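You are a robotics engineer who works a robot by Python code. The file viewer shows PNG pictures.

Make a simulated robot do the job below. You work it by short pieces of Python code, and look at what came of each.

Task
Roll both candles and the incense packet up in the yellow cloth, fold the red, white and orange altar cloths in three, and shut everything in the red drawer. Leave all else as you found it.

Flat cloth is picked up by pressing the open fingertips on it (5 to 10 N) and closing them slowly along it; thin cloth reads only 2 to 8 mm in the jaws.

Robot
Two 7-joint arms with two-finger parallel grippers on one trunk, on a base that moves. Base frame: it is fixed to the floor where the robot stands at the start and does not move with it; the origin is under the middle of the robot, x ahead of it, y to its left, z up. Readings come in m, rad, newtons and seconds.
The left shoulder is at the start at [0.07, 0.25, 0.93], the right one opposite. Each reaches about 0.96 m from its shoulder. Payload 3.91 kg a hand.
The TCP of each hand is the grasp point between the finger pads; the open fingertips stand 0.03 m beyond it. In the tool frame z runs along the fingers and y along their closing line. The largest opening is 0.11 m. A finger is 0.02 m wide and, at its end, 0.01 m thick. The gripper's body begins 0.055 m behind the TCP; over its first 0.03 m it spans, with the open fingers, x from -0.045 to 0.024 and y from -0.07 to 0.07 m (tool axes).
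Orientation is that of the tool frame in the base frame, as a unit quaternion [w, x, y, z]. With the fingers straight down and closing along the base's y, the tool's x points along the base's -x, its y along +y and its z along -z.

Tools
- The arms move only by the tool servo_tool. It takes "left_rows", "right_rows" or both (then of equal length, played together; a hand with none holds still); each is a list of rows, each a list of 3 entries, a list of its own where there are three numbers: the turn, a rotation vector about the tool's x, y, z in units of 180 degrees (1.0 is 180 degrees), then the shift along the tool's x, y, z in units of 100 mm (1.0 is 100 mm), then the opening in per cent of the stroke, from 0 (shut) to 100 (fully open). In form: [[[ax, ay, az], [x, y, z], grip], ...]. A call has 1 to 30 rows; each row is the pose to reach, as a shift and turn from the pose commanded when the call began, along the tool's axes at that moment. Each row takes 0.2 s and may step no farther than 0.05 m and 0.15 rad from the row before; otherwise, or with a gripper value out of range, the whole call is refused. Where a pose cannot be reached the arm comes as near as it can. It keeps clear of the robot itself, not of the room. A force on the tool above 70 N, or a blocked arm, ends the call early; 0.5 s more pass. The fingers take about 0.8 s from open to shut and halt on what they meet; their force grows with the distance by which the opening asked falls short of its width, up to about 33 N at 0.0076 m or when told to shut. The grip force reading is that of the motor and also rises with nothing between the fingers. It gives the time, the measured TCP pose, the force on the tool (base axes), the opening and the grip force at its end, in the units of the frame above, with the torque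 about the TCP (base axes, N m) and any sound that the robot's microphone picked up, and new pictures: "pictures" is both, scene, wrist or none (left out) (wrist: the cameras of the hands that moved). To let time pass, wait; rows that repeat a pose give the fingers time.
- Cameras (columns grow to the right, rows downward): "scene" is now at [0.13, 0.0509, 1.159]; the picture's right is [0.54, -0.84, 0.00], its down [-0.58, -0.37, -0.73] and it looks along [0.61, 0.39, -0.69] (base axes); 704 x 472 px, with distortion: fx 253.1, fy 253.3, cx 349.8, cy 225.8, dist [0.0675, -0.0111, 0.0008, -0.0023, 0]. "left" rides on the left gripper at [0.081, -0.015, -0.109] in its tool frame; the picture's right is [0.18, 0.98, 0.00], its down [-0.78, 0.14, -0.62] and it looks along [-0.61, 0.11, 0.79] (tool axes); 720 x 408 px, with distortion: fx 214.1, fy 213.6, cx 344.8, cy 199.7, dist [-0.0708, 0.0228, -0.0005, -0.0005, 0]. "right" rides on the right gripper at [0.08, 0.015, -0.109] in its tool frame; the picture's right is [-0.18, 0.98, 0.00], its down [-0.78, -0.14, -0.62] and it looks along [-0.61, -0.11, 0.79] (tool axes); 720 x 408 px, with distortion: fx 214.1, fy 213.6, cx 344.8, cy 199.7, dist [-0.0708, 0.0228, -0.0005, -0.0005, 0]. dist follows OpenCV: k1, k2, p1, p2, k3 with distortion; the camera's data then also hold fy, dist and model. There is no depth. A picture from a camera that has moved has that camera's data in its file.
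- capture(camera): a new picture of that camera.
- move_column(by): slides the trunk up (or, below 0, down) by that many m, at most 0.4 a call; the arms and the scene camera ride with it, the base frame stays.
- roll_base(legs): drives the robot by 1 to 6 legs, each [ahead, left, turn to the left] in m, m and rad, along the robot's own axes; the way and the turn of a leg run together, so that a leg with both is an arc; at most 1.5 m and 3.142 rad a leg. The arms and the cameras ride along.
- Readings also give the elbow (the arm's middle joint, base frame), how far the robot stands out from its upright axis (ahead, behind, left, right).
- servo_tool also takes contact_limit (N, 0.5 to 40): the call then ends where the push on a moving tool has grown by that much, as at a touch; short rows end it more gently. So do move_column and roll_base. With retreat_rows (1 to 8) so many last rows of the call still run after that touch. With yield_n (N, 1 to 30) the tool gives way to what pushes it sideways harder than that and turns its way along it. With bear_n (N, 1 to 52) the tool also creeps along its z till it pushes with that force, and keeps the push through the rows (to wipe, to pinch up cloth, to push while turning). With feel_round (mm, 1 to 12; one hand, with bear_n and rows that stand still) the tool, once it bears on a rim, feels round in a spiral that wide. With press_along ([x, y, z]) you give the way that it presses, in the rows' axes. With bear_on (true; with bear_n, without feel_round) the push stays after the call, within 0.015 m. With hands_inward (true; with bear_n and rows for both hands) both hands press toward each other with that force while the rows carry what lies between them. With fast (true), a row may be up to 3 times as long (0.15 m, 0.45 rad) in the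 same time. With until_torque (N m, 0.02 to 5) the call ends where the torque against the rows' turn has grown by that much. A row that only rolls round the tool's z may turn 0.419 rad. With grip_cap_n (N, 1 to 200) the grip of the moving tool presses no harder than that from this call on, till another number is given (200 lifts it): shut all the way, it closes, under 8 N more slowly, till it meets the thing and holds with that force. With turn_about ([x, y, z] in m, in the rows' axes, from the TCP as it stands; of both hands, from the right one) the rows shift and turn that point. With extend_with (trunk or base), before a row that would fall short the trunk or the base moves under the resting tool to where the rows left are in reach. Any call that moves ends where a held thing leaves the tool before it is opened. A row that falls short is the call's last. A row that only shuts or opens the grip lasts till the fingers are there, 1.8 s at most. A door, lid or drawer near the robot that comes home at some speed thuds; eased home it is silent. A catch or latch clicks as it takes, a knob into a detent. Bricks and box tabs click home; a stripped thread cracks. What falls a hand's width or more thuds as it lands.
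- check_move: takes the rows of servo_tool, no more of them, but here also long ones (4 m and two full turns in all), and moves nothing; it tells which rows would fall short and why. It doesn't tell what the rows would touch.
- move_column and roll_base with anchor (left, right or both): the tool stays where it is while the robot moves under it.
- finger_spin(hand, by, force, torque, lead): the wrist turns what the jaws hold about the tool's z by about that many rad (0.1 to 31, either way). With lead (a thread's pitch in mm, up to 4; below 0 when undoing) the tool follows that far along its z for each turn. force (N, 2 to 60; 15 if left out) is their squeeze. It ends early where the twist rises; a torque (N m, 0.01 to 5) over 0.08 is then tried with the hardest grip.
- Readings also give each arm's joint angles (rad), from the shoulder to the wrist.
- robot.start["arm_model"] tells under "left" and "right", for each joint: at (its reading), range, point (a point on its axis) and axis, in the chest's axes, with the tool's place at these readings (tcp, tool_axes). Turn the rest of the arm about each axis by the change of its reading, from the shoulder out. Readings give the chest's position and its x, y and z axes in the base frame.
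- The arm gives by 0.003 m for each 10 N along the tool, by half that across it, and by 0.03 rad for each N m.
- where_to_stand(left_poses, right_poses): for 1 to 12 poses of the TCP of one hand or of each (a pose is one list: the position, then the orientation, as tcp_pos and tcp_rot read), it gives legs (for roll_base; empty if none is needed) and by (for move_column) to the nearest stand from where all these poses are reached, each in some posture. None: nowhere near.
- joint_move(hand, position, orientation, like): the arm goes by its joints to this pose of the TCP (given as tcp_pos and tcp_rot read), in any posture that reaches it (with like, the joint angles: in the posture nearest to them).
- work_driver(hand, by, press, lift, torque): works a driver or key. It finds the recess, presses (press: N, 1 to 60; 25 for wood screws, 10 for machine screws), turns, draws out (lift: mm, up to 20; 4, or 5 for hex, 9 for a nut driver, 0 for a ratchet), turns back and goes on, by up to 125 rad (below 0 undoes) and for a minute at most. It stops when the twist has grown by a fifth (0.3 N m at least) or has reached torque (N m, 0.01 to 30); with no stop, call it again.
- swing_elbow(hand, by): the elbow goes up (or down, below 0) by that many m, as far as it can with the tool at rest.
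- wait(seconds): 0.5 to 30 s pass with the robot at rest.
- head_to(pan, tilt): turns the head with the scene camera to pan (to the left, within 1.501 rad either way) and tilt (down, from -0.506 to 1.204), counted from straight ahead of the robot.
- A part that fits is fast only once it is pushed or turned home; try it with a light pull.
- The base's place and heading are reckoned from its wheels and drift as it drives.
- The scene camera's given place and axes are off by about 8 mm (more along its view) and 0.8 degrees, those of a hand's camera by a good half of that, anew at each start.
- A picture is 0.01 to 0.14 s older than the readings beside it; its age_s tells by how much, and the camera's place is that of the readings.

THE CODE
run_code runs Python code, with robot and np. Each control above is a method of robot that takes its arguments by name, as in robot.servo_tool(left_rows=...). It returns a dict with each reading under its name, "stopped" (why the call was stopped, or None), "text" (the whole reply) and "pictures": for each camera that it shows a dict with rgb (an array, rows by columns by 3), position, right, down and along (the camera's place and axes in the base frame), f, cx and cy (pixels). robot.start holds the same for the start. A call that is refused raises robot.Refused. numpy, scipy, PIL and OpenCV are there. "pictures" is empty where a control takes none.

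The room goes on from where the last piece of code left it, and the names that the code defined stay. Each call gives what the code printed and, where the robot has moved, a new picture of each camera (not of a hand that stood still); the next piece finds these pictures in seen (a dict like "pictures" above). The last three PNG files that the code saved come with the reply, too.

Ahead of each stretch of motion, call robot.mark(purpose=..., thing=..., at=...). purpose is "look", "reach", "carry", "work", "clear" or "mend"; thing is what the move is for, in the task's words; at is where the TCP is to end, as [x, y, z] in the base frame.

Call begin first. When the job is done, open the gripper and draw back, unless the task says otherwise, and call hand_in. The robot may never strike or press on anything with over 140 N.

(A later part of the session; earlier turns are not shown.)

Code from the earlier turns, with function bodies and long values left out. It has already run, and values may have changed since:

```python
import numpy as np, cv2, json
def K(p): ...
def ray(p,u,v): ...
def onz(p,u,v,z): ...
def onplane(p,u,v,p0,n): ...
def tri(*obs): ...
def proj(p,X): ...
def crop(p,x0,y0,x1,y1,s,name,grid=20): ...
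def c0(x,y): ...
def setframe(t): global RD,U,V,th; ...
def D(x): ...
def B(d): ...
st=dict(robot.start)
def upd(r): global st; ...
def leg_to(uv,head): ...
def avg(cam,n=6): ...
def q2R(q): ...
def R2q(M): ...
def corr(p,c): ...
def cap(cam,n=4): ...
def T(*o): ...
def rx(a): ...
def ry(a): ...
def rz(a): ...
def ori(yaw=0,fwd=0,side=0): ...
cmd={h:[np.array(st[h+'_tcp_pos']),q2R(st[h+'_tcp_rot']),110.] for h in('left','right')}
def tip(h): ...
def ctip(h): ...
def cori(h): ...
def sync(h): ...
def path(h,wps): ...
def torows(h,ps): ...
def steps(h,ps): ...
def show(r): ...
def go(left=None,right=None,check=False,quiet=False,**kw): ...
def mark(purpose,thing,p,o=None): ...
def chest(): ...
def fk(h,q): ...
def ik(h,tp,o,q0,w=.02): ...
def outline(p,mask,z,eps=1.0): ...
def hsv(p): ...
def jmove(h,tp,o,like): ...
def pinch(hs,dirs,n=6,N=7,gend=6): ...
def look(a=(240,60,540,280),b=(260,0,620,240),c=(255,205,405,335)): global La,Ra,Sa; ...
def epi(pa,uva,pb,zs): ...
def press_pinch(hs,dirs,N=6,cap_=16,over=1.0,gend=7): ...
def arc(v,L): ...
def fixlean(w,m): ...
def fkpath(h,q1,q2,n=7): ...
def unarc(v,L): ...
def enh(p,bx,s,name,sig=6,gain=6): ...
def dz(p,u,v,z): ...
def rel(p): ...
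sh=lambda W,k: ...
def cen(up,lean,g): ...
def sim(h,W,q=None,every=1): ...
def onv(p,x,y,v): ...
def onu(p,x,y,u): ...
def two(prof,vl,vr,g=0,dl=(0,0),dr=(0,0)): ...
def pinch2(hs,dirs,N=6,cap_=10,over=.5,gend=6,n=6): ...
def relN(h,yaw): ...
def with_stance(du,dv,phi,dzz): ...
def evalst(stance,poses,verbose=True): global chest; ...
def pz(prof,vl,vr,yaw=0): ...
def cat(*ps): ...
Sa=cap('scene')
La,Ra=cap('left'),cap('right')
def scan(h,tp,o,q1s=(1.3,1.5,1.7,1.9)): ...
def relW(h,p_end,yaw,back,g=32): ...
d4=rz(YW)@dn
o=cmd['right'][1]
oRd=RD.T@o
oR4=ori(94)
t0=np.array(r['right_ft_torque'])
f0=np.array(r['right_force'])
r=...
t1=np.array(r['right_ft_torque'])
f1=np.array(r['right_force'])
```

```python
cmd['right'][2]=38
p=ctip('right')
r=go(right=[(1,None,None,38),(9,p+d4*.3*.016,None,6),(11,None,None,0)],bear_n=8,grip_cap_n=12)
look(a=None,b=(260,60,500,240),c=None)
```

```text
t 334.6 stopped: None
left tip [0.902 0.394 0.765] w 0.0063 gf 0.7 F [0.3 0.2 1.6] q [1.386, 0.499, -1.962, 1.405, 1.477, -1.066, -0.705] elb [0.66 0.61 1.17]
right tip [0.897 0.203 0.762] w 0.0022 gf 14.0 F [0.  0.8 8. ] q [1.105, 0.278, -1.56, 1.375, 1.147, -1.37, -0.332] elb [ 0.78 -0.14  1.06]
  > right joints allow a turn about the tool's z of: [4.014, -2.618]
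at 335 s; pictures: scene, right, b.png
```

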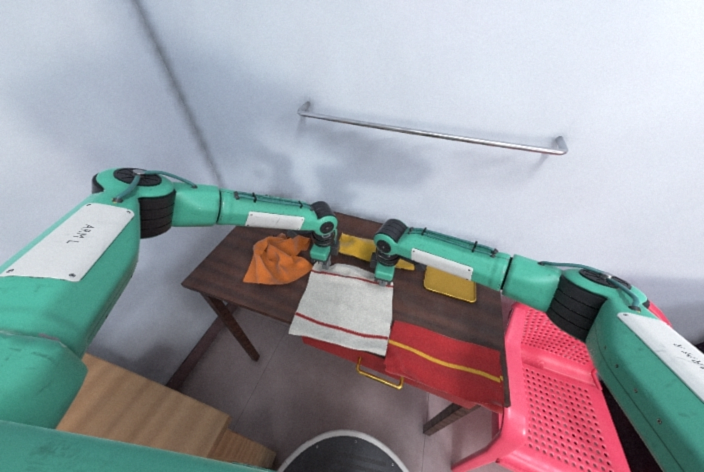

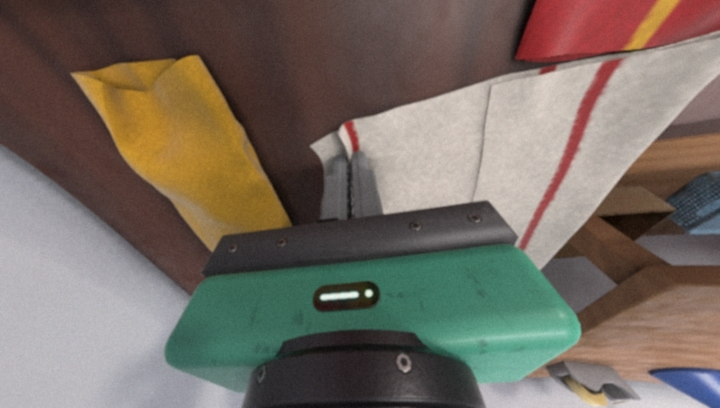

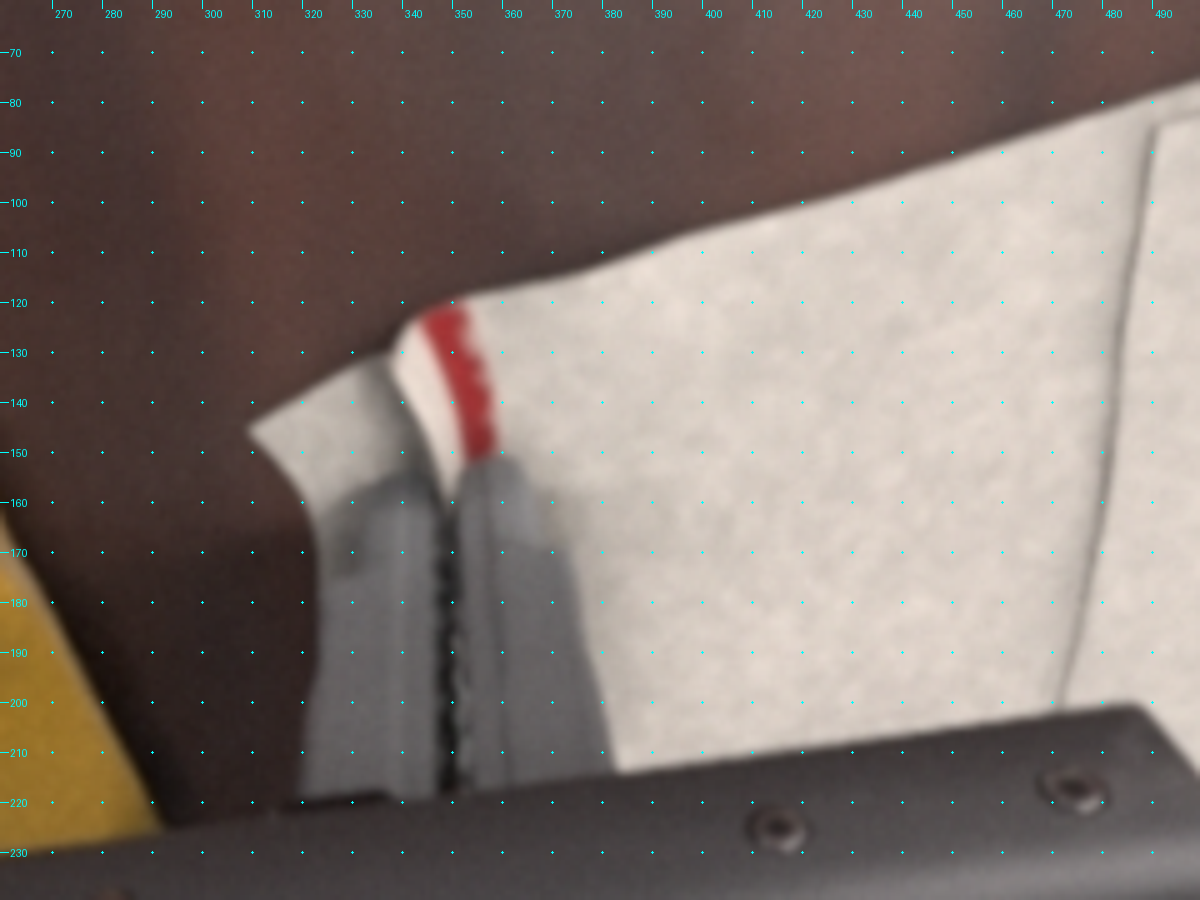

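```python
mark('work','white cloth',ctip('left'),ori(-86))
r=go(left=[(1,None,None,0),(3,None,None,0)],grip_cap_n=12)
look(a=(0,60,420,300),b=(280,0,720,300),c=(265,245,425,375))
```

```text
t 335.8 stopped: None
left tip [0.903 0.393 0.765] w 0.0026 gf 13.5 F [0.6 0.  2.4] q [1.384, 0.499, -1.96, 1.403, 1.478, -1.066, -0.709] elb [0.66 0.61 1.17]
right tip [0.897 0.203 0.762] w 0.0022 gf 14.2 F [0.2 0.7 7.4] q [1.105, 0.278, -1.56, 1.375, 1.147, -1.37, -0.332] elb [ 0.78 -0.14  1.06]
  > left joints allow a turn about the tool's z of: [2.269, -3.665]
at 336 s; pictures: scene, left, a.png, b.png, c.png
```

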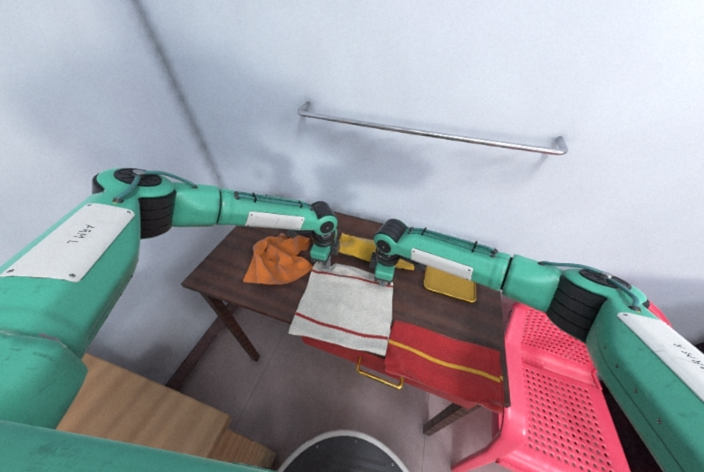

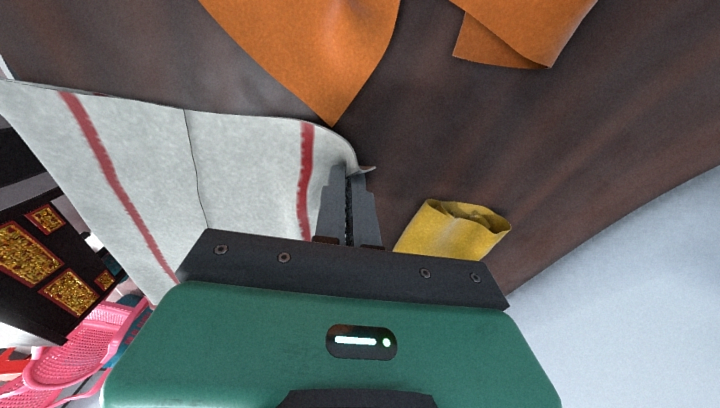

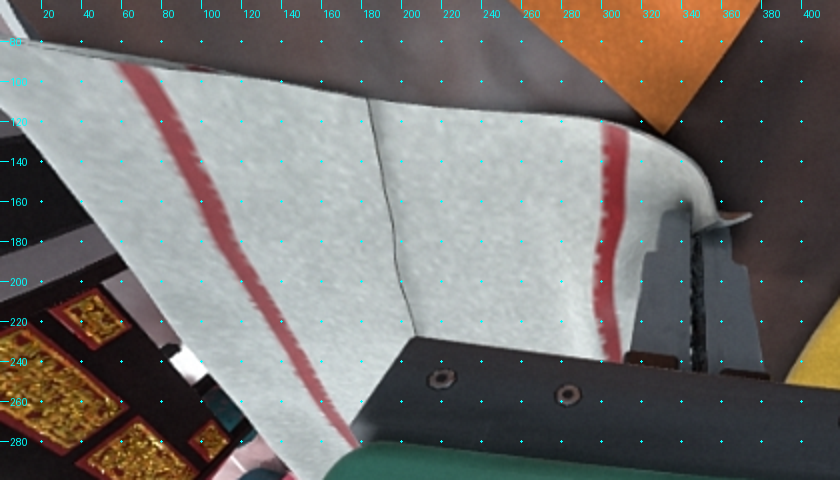

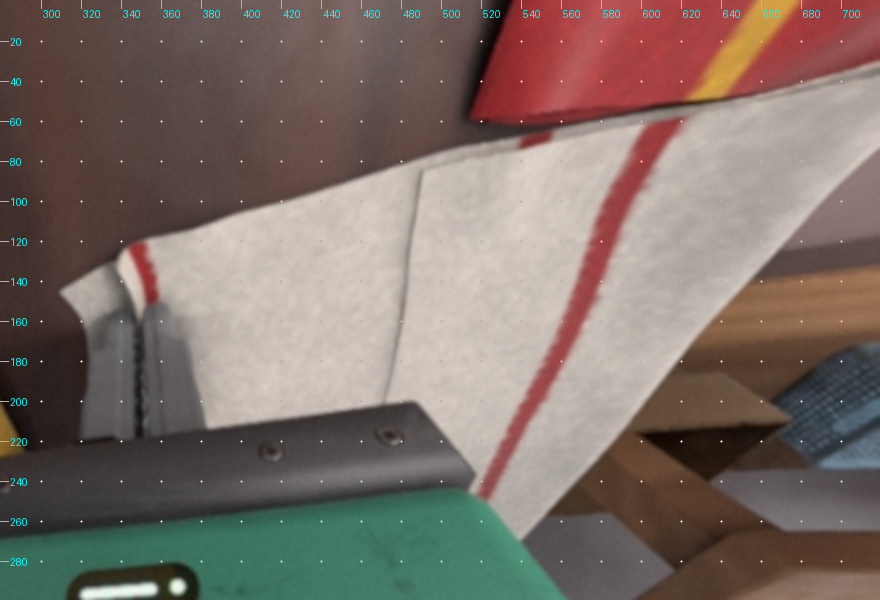

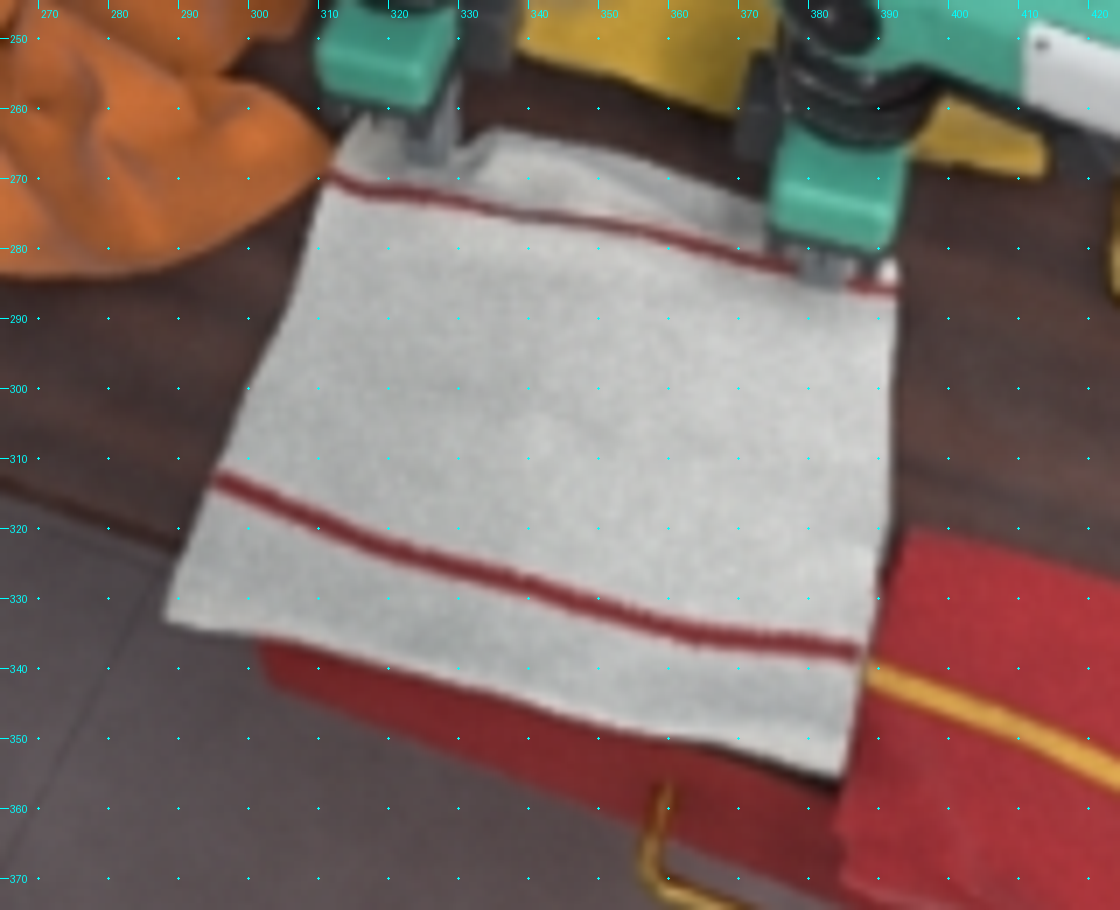

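```python
for n,p,pts in(('L inner hem',La,[(184,110),(196,180),(207,227)]),('R inner hem',Ra,[(490,85),(481,150),(472,200)]),('L stripe',La,[(66,92),(108,180),(176,280),(306,123),(301,200)]),('R stripe',Ra,[(612,58),(570,150),(521,247)]),('L near',La,[(5,115),(60,185),(145,295)]),('R near',Ra,[(715,75),(630,165),(540,270)]),('S',Sa,[(288,333),(301,335),(330,343),(360,350),(384.5,355),(295,313),(387,338),(311,270),(392.5,286.5),(350,277.5)])):
    print(n,[dz(p,*x,.764).tolist() for x in pts])
print(T((Sa,288,333),(La,0,79)) )
```

```text
L inner hem [[0.793, 0.4153, 0.764], [0.7918, 0.36, 0.764], [0.7927, 0.3059, 0.764]]
R inner hem [[0.8025, 0.1591, 0.764], [0.7965, 0.2048, 0.764], [0.7912, 0.2543, 0.764]]
L stripe [[0.7248, 0.4087, 0.764], [0.7199, 0.3418, 0.764], [0.7385, 0.1939, 0.764], [0.8706, 0.4252, 0.764], [0.8756, 0.361, 0.764]]
R stripe [[0.7354, 0.1527, 0.764], [0.7258, 0.2121, 0.764], [0.7164, 0.3313, 0.764]]
L near [[0.6831, 0.3825, 0.764], [0.6798, 0.3263, 0.764], [0.6848, 0.1382, 0.764]]
R near [[0.6756, 0.1724, 0.764], [0.6706, 0.232, 0.764], [0.6712, 0.3838, 0.764]]
S [[0.666, 0.4042, 0.764], [0.6724, 0.369, 0.764], [0.6788, 0.2882, 0.764], [0.6885, 0.2089, 0.764], [0.6982, 0.1467, 0.764], [0.7211, 0.413, 0.764], [0.7406, 0.1501, 0.764], [0.867, 0.4329, 0.764], [0.8964, 0.1689, 0.764], [0.8824, 0.3037, 0.764]]
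(array([0.673, 0.404, 0.749]), [0.006, 0.006])
at 336 s; pictures: none, as the robot has not moved
```

```python
def arc2(pl,pr,el,er,yaw=4,g=0,zend=.787,n=16):
    W={}
    for h,p,e,y in(('left',pl,el,-90),('right',pr,er,90)):
        L=p[0]-e[0];w=[]
        for row,f,zz,ln in((3,.04,.035,-4),(6,.2,.076,5),(9,.5,.090,18),(12,.79,.070,32),(n,1.,None,46)):
            z=zend if zz is None else .764+zz*min(1,L/.2+.05)
            w.append((row,[p[0]-f*L,p[1]+f*(e[1]-p[1]),z],ori(y+yaw,ln),g))
        W[h]=w
    return W
W=arc2(tip('left'),tip('right'),(.703,.378),(.733,.189))
for h in W: print(W[h][2][1]);sim(h,W[h],every=4)
go(**W,check=True)
```

```text
[np.float64(0.802953547164684), np.float64(0.38574863525195857), 0.854]
l 4 [0.888 0.392 0.814] [ 1.457  0.544 -1.947  1.511  1.506 -1.142 -0.674] 0.0 elb [0.652 0.626 1.193] wr [0.892 0.392 1.034]
l 8 [0.824 0.387 0.852] [ 1.507  0.735 -1.977  1.952  1.105 -1.078 -0.294] 0.0 elb [0.601 0.681 1.213] wr [0.772 0.387 1.066]
l 12 [0.745 0.381 0.834] [ 1.308  0.876 -2.023  2.272  0.386 -1.164  0.107] 0.0 elb [0.546 0.714 1.162] wr [0.628 0.381 1.021]
l 16 [0.703 0.378 0.787] [ 1.048  0.886 -2.099  2.269 -0.213 -1.257  0.327] 0.0 elb [0.513 0.711 1.098] wr [0.545 0.378 0.94 ]
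[np.float64(0.8152354889343801), np.float64(0.19580463067796872), np.float64(0.8425119400409422)]
r 4 [0.885 0.202 0.808] [ 1.151  0.299 -1.532  1.464  1.195 -1.45  -0.292] 0.0 elb [ 0.791 -0.152  1.081] wr [0.889 0.202 1.027]
r 8 [0.833 0.197 0.841] [ 1.17   0.35  -1.604  1.81   0.925 -1.52   0.025] 0.0 elb [ 0.792 -0.171  1.089] wr [0.781 0.197 1.054]
r 12 [0.768 0.192 0.825] [ 1.105  0.293 -1.794  2.022  0.498 -1.694  0.334] 0.0 elb [ 0.781 -0.151  1.06 ] wr [0.651 0.192 1.012]
r 16 [0.733 0.189 0.787] [ 1.018  0.2   -1.995  1.996  0.175 -1.833  0.495] 0.0 elb [ 0.763 -0.119  1.024] wr [0.575 0.189 0.94 ]
left steps 0.024 0.081
right steps 0.021 0.081
every row is in reach
at 336 s; pictures: scene
```

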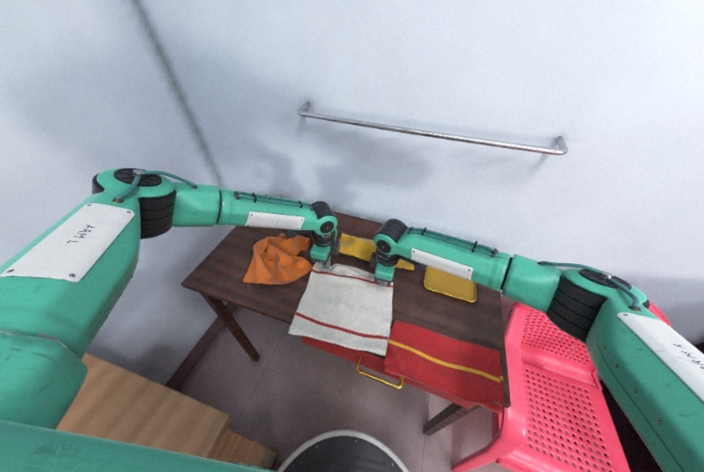

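```python
mark('work','white cloth',[.703,.378,.787],ori(-86,46))
r=go(**W)
look(a=(160,20,620,260),b=(100,20,560,260),c=(255,255,425,395))
```

```text
t 340.1 stopped: None
left tip [0.703 0.377 0.786] w 0.0022 gf 13.6 F [ 0.5 -0.9  0.4] q [1.086, 0.866, -2.147, 2.269, -0.218, -1.269, 0.361] elb [0.52 0.71 1.1 ]
right tip [0.732 0.189 0.783] w 0.0022 gf 15.0 F [-0.2 -0.2  0.4] q [1.023, 0.194, -2.012, 1.993, 0.18, -1.834, 0.511] elb [ 0.76 -0.12  1.03]
  > left joints allow a turn about the tool's z of: [3.665, -4.712]
  > right joints allow a turn about the tool's z of: [3.84, -4.189]
at 340 s; pictures: scene, right, left, a.png, b.png, c.png
```

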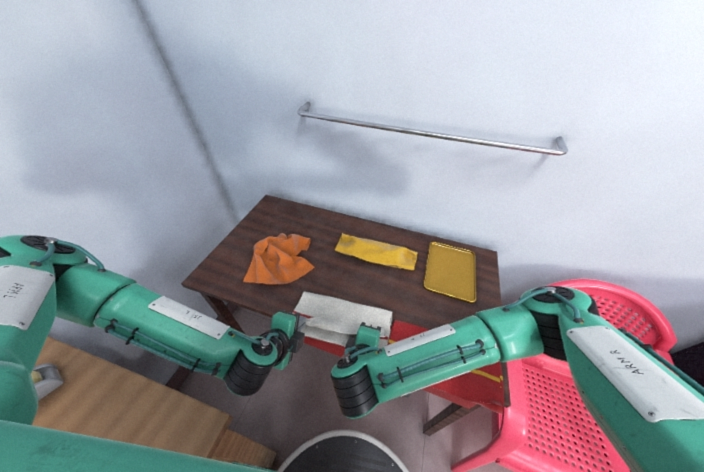

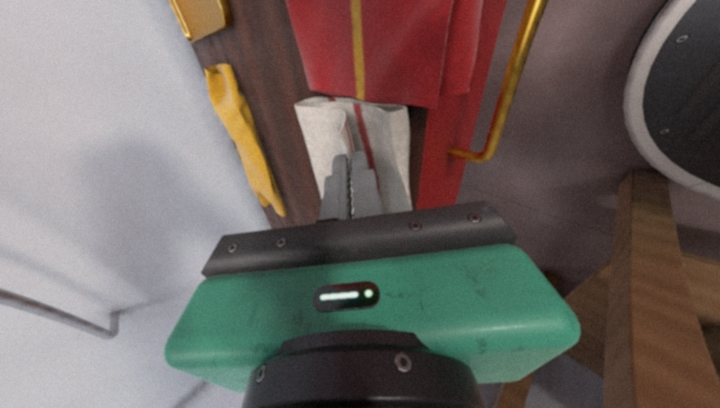

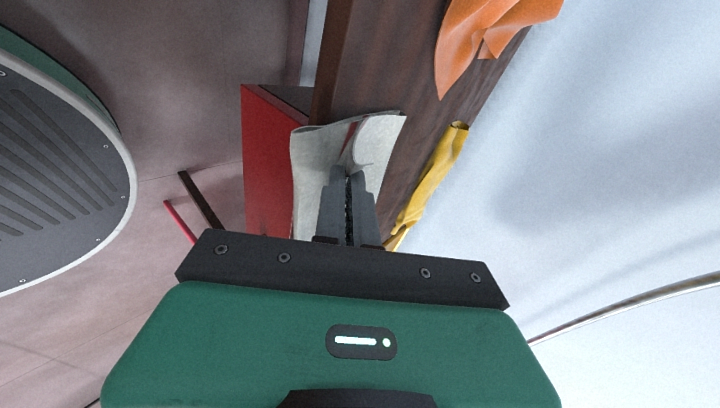

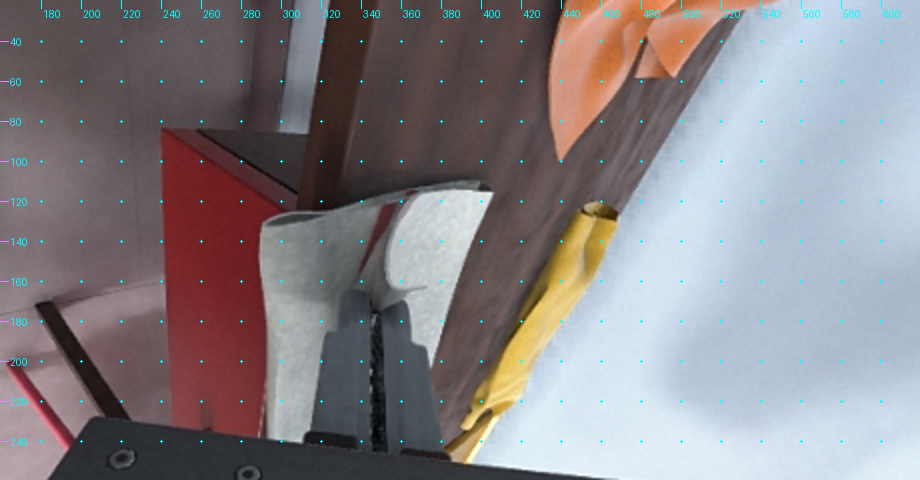

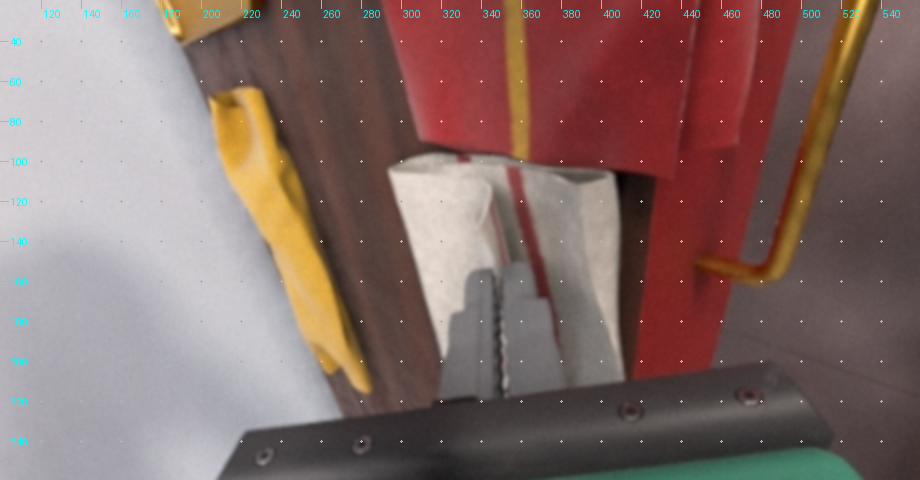

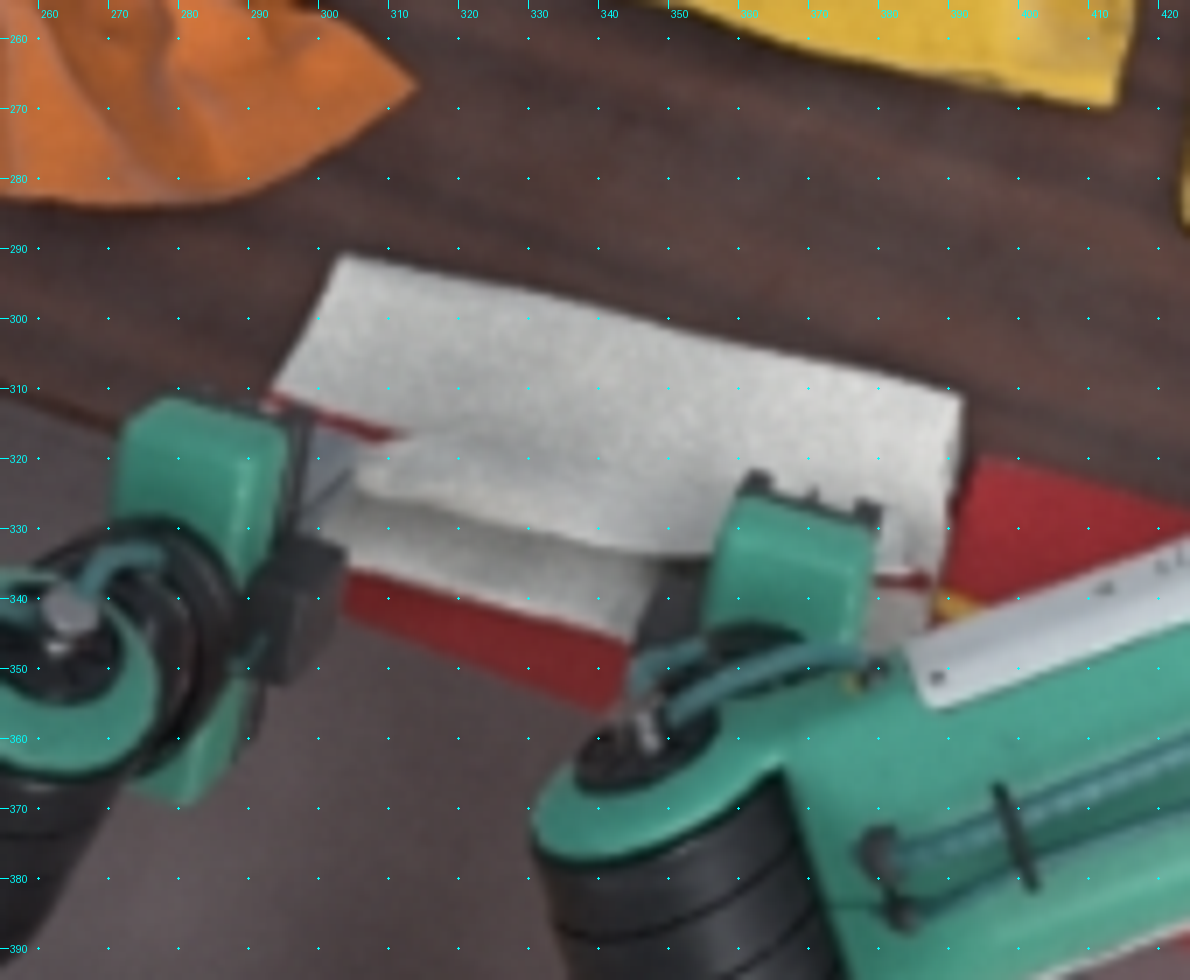

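```python
print([dz(Sa,*x,.768).tolist() for x in[(303,291),(350,301.5),(392,311),(293,310.5),(387,337.5)]])
print(T((Sa,303,291),(La,405,115)),T((Sa,392,311),(Ra,294,105)),dz(La,290,131,.755),dz(Ra,406,107,.76))
crop(La,280,90,420,230,7,'a.png',10);crop(Ra,280,80,420,220,7,'b.png',10)
```

```text
[[0.7882, 0.4221, 0.768], [0.8029, 0.2766, 0.768], [0.8159, 0.1538, 0.768], [0.7239, 0.4209, 0.768], [0.7399, 0.1507, 0.768]]
(array([0.783, 0.418, 0.778]), [0.0009, 0.0009]) (array([0.812, 0.156, 0.774]), [0.0024, 0.0024]) [0.675 0.401 0.755] [0.698 0.151 0.76 ]
at 340 s; pictures: a.png, b.png
```

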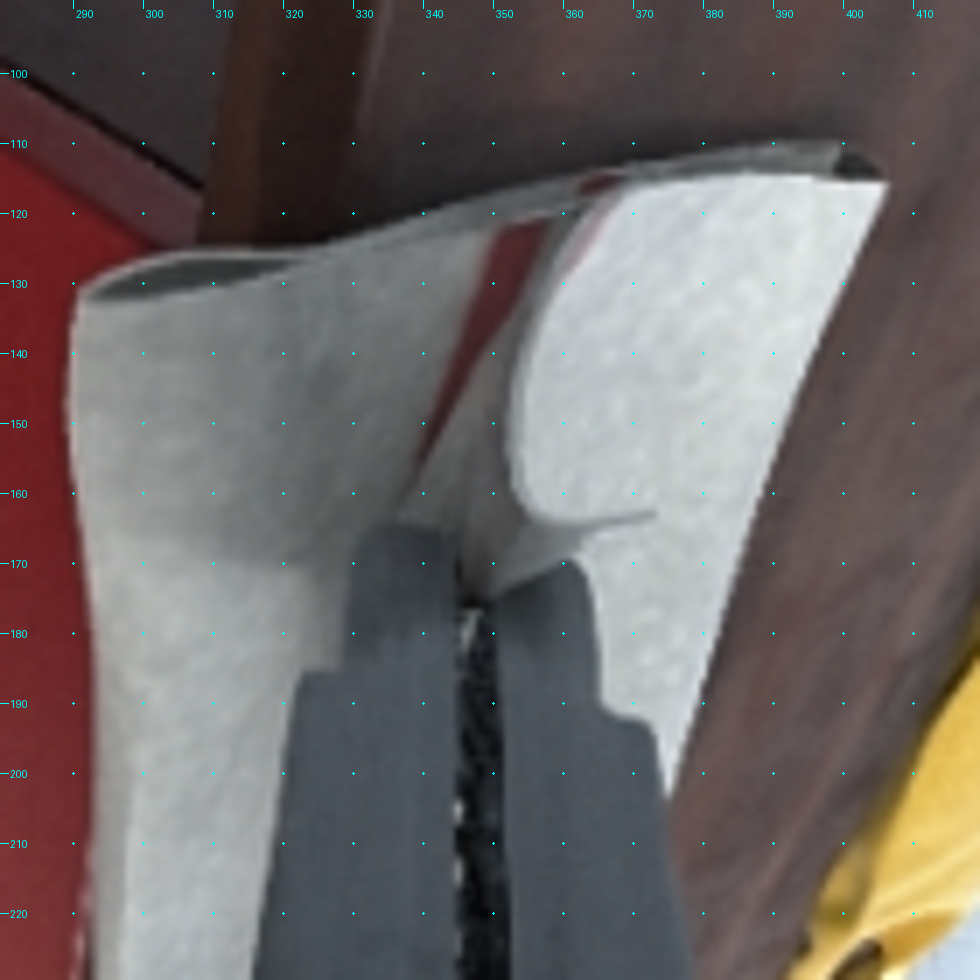

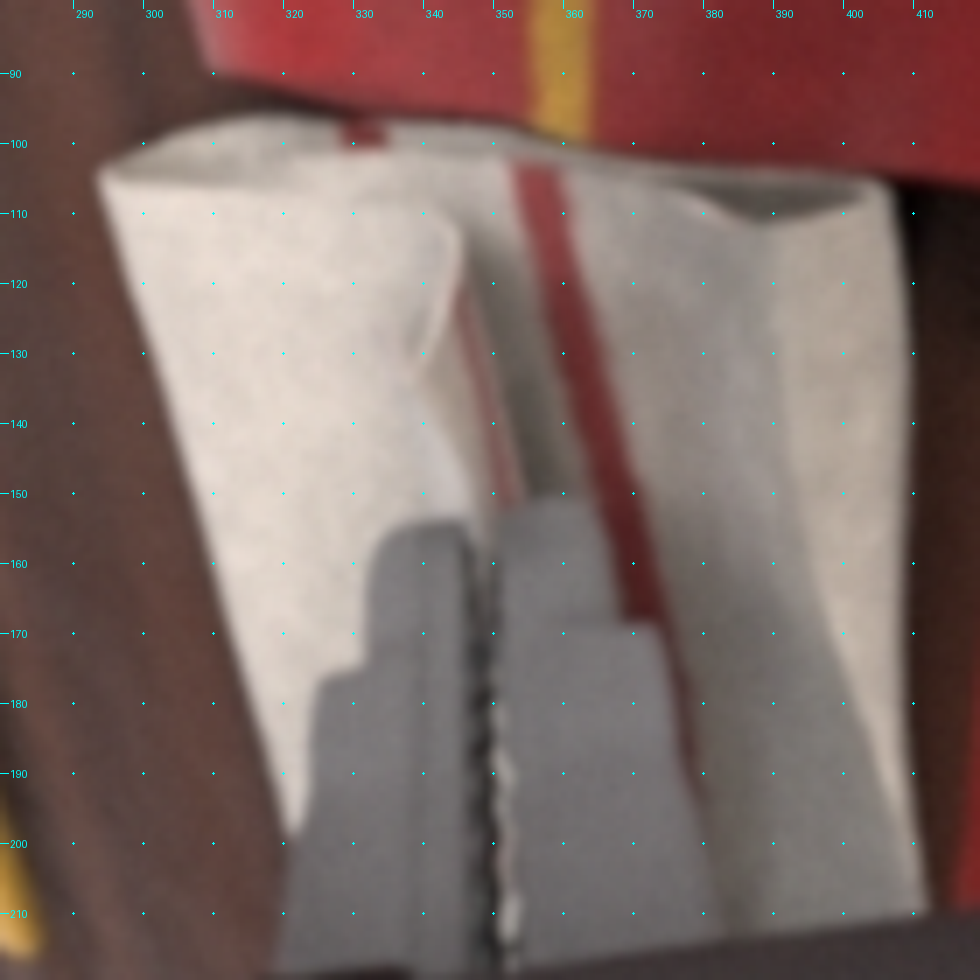

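```python
mark('clear','white cloth',[.675,.378,.85],ori(-86,40))
W={}
for h,y,gb in(('left',-90,.005),('right',90,.008)):
    o=ori(y+4,46);p=ctip(h)+[gb,0,0];yup=ori(-86,46)[:,1];f=o[:,2]
    W[h]=[(1,p,o,0),(4,p+yup*.014-f*.006,o,30),(7,p+yup*.016-f*.036,o,30),(10,p+yup*.03-f*.07+[0,0,.01],ori(y+4,40),30)]
r=go(**W,grip_cap_n=200)
look(a=(200,0,620,260),b=(180,20,560,260),c=(235,220,425,375))
```

```text
t 342.6 stopped: None
left tip [0.679 0.38  0.866] w 0.0296 gf 0.0 F [ 0.2 -0.9  0.6] q [1.241, 0.958, -2.107, 2.499, 0.056, -1.337, 0.232] elb [0.51 0.73 1.15]
right tip [0.711 0.191 0.863] w 0.0303 gf 0.1 F [ 0.  -0.6  0. ] q [1.073, 0.206, -1.843, 2.176, 0.367, -1.96, 0.447] elb [ 0.77 -0.12  1.05]
  > left joints allow a turn about the tool's z of: [3.491, -4.712]
  > right joints allow a turn about the tool's z of: [2.793, -3.665]
at 343 s; pictures: scene, right, left, a.png, b.png, c.png
```

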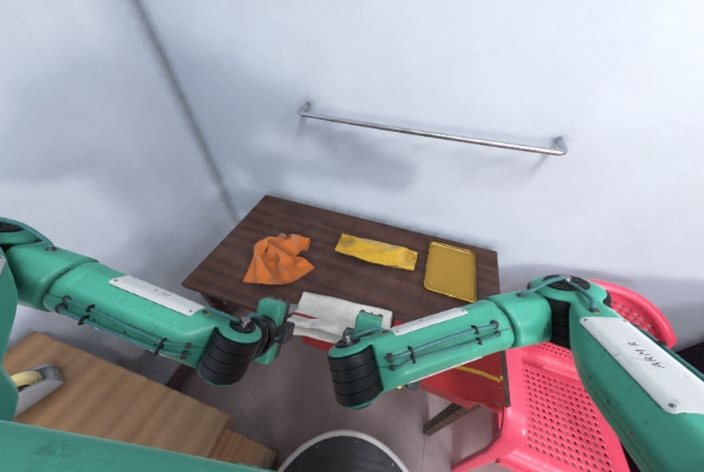

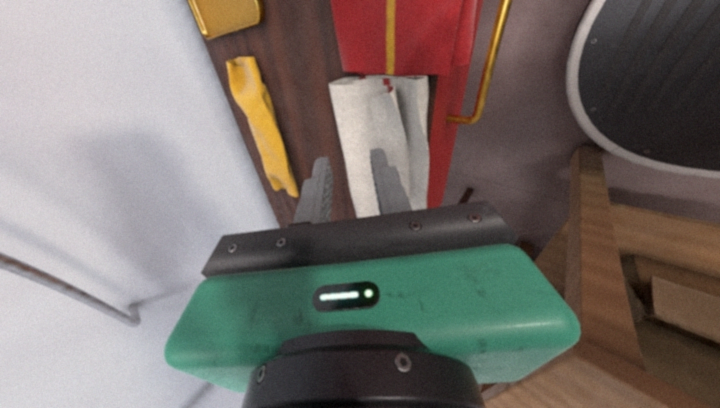

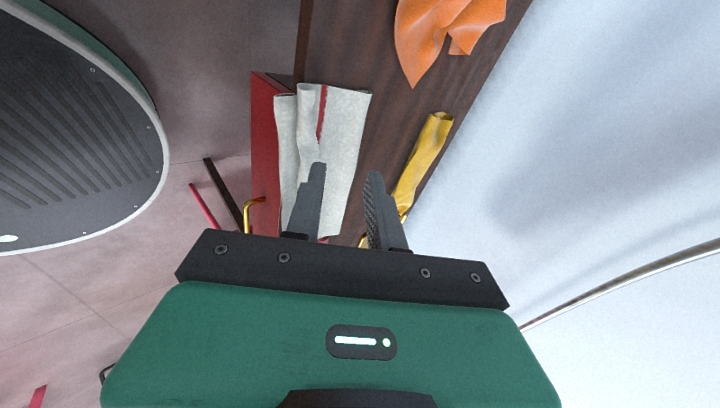

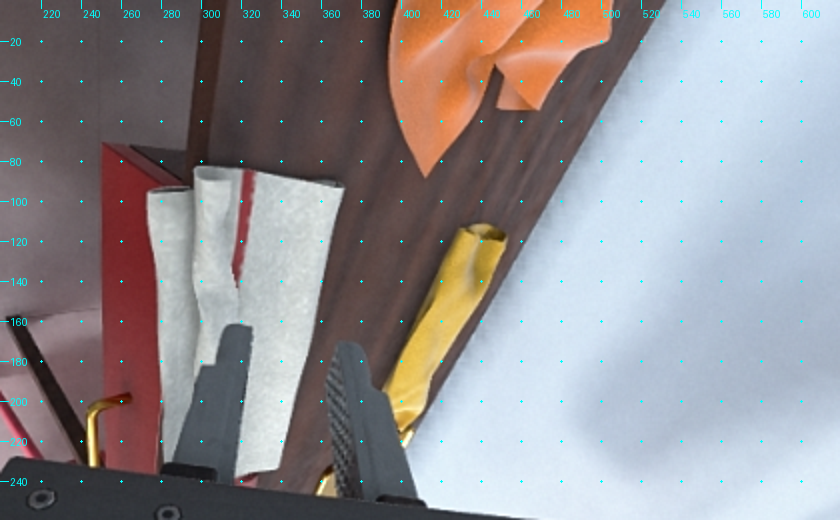

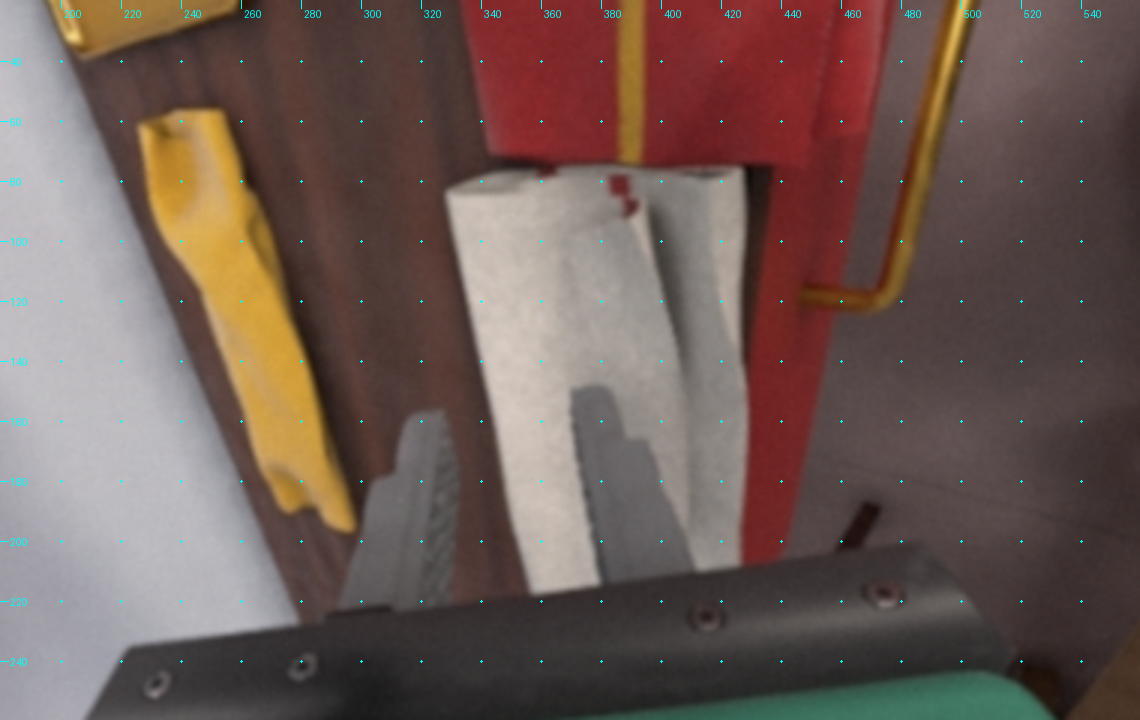

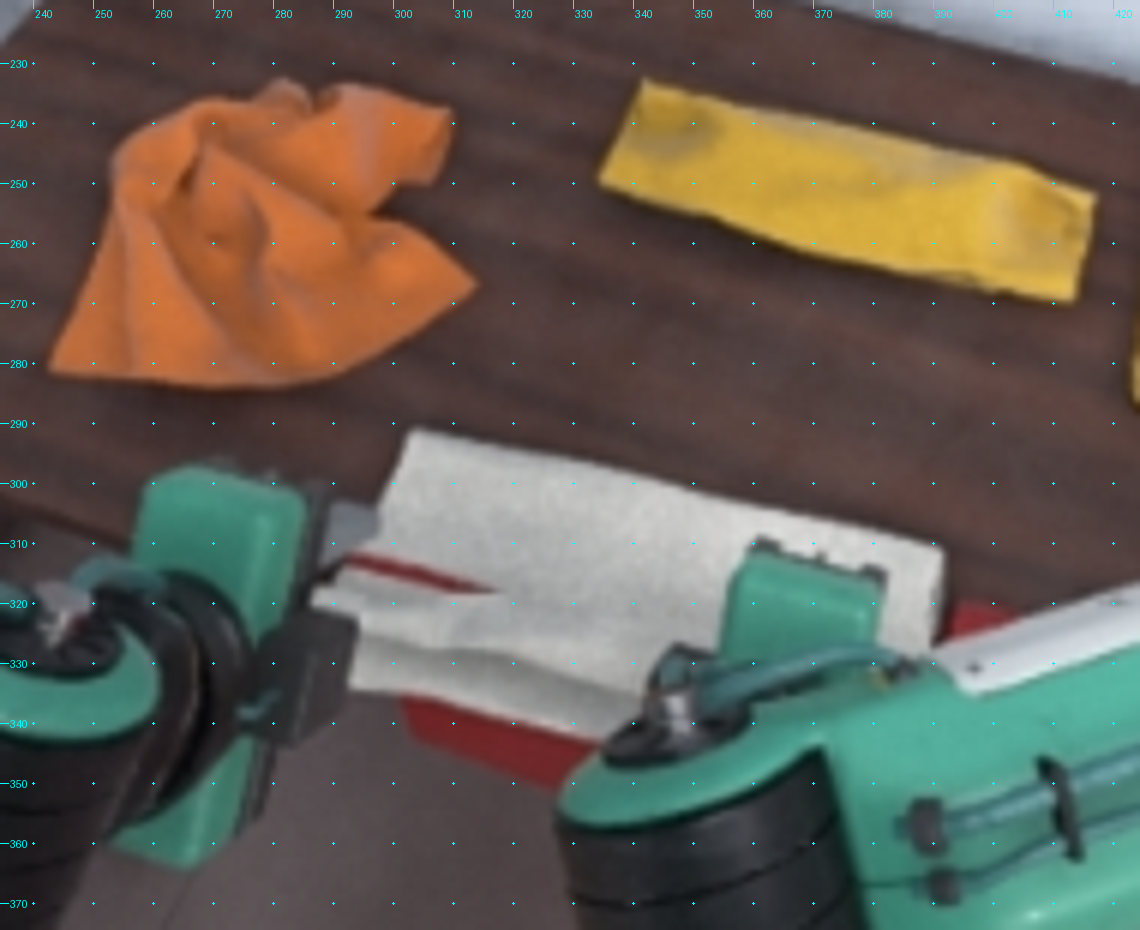

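```python
print(tip('left'),tip('right'),st['t'])
La,Ra,Sa=cap('left',8),cap('right',8),cap('scene',8)
crop(La,260,70,390,240,7,'a.png',10);crop(Ra,320,60,450,220,7,'b.png',10);enh(Ra,(320,60,450,220),7,'c.png',4,10)
```

```text
[0.679 0.38  0.866] [0.711 0.191 0.863] 342.6
at 343 s; pictures: a.png, b.png, c.png
```

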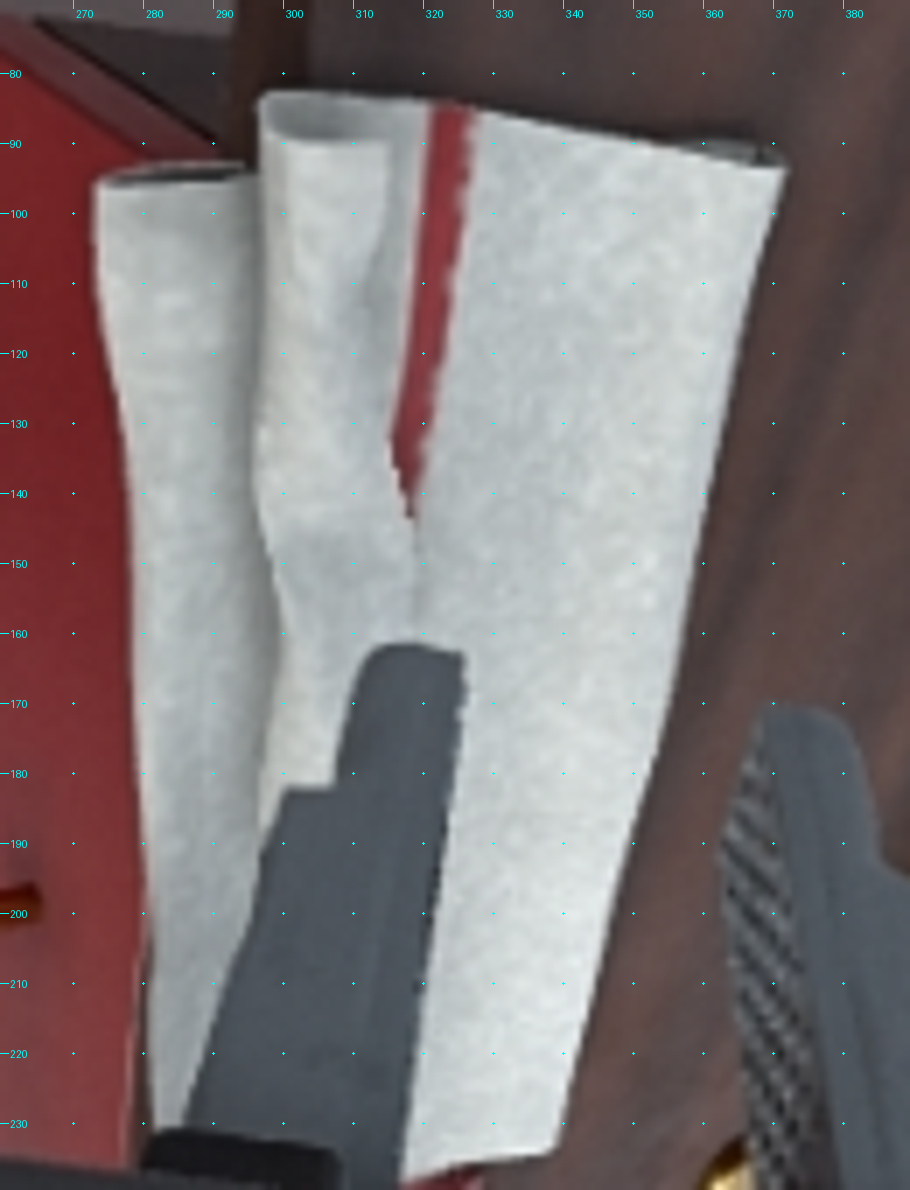

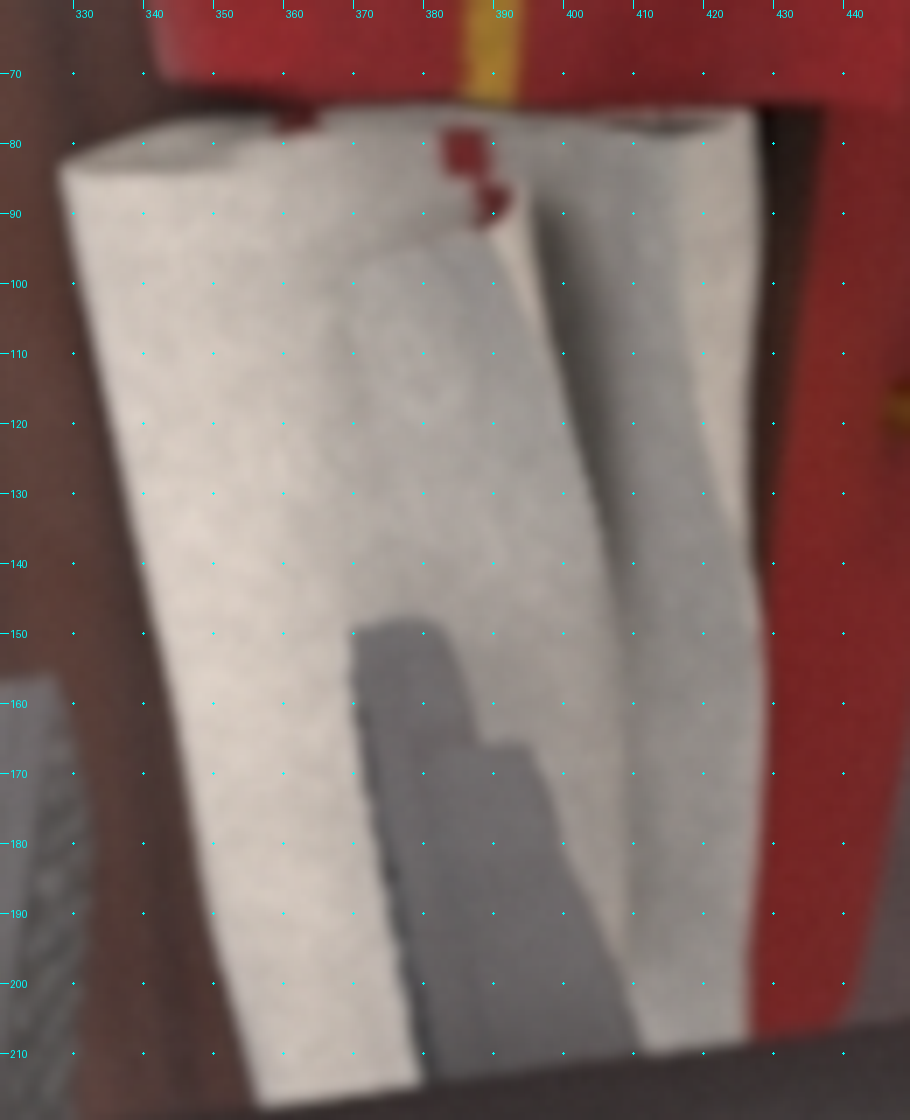

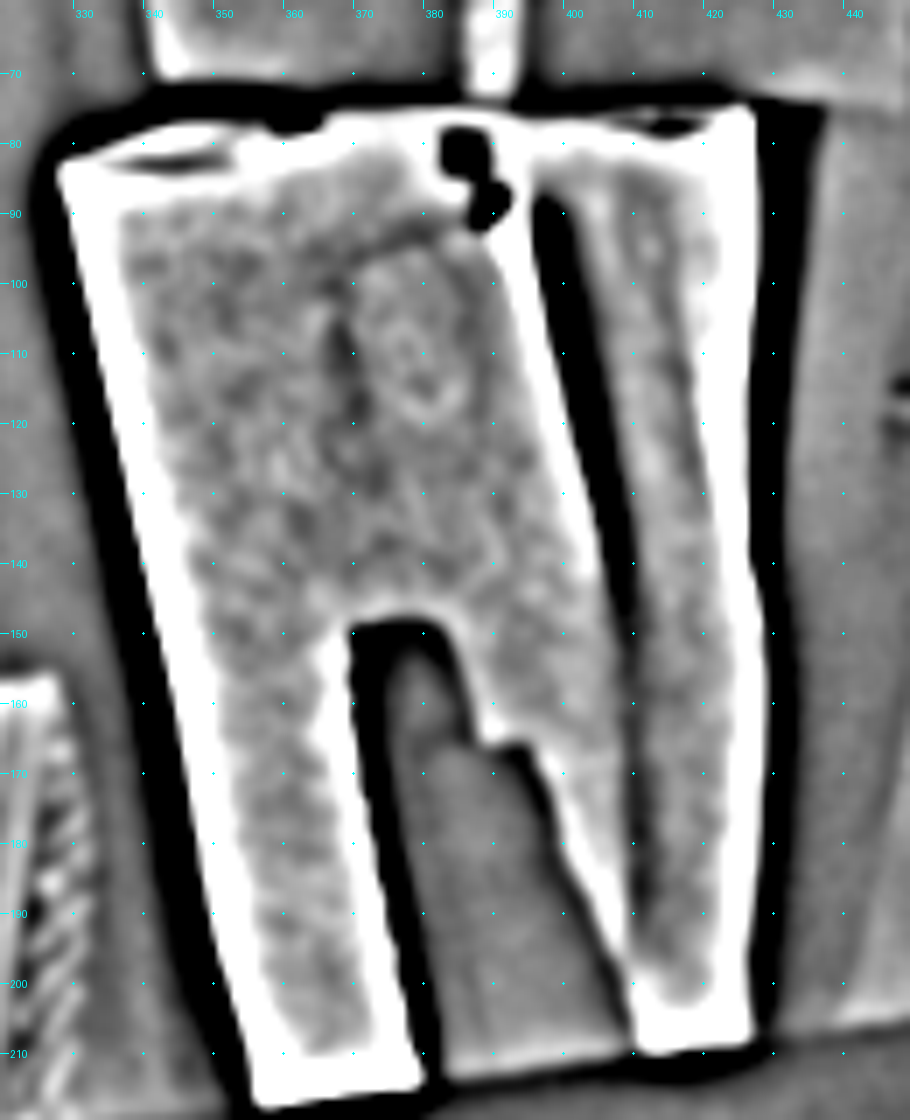

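```python
sync('left');sync('right')
for n,p,z,pts in(('L hem',La,.774,[(315,91),(313,110),(315,132),(319,150)]),('L apex',La,.775,[(297,85),(296,130),(300,160),(297,185)]),('L far',La,.775,[(372,93),(360,140),(339,233)]),('L near',La,.757,[(273,96),(279,150),(281,230)]),
  ('R hem',Ra,.772,[(368,100),(370,120),(372,130)]),('R apex',Ra,.776,[(394,88),(400,115),(407,150),(409,190)]),('R far',Ra,.774,[(328,83),(340,140),(356,217)]),('R near',Ra,.762,[(427,76),(427,135),(428,160),(426,207)])):
    print(n,[dz(p,*x,z).tolist() for x in pts])
print(T((Sa,287,319),(La,297,86)))
```

```text
L hem [[0.708, 0.4135, 0.774], [0.7093, 0.3949, 0.774], [0.7167, 0.3705, 0.774], [0.7272, 0.3469, 0.774]]
L apex [[0.6869, 0.4177, 0.775], [0.6916, 0.3745, 0.775], [0.7016, 0.3376, 0.775], [0.7023, 0.3015, 0.775]]
L far [[0.7891, 0.4172, 0.775], [0.7936, 0.3553, 0.775], [0.8163, 0.1534, 0.775]]
L near [[0.6734, 0.4018, 0.757], [0.684, 0.3432, 0.757], [0.6965, 0.2033, 0.757]]
R hem [[0.7548, 0.1728, 0.772], [0.7534, 0.1947, 0.772], [0.7512, 0.2062, 0.772]]
R apex [[0.7209, 0.1584, 0.776], [0.7136, 0.1833, 0.776], [0.7037, 0.2194, 0.776], [0.6976, 0.2705, 0.776]]
R far [[0.8103, 0.1564, 0.774], [0.8032, 0.2275, 0.774], [0.7898, 0.3644, 0.774]]
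R near [[0.6952, 0.15, 0.762], [0.6891, 0.2051, 0.762], [0.6846, 0.2331, 0.762], [0.6788, 0.2991, 0.762]]
(array([0.689, 0.419, 0.778]), [0.004, 0.004])
at 343 s; pictures: none, as the robot has not moved
```

```python
def rk(E,lean,g=30,yaw=4):
    "tip centre when the lowest, robot-side edge of the near finger is at E"
    return np.array(E)+ori(-90+yaw,lean)[:,1]*(g/2000+.008)
LN=25
mark('mend','white cloth',rk([.732,.371,.772],LN),ori(-86,LN))
W=dict(left=[(4,rk([.730,.374,.805],28),ori(-86,28),30),(7,rk([.733,.371,.773],LN),ori(-86,LN),30)],
       right=[(4,rk([.755,.202,.805],28),ori(94,28),30),(7,rk([.766,.205,.772],LN),ori(94,LN),30)])
r=go(**W)
look(a=(240,80,420,240),b=(290,70,470,230),c=None)
```

```text
t 344.5 stopped: None
left tip [0.753 0.373 0.782] w 0.0296 gf 0.0 F [ 0.2 -0.3  0.5] q [1.293, 0.777, -2.056, 2.131, 0.51, -1.098, 0.082] elb [0.57 0.69 1.15]
right tip [0.786 0.207 0.781] w 0.0303 gf 0.1 F [-0.3 -0.1  0.4] q [1.047, 0.291, -1.742, 1.873, 0.569, -1.56, 0.227] elb [ 0.77 -0.15  1.04]
  > left joints allow a turn about the tool's z of: [3.491, -4.538]
  > right joints allow a turn about the tool's z of: [3.84, -3.84]
at 344 s; pictures: scene, right, left, a.png, b.png
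```

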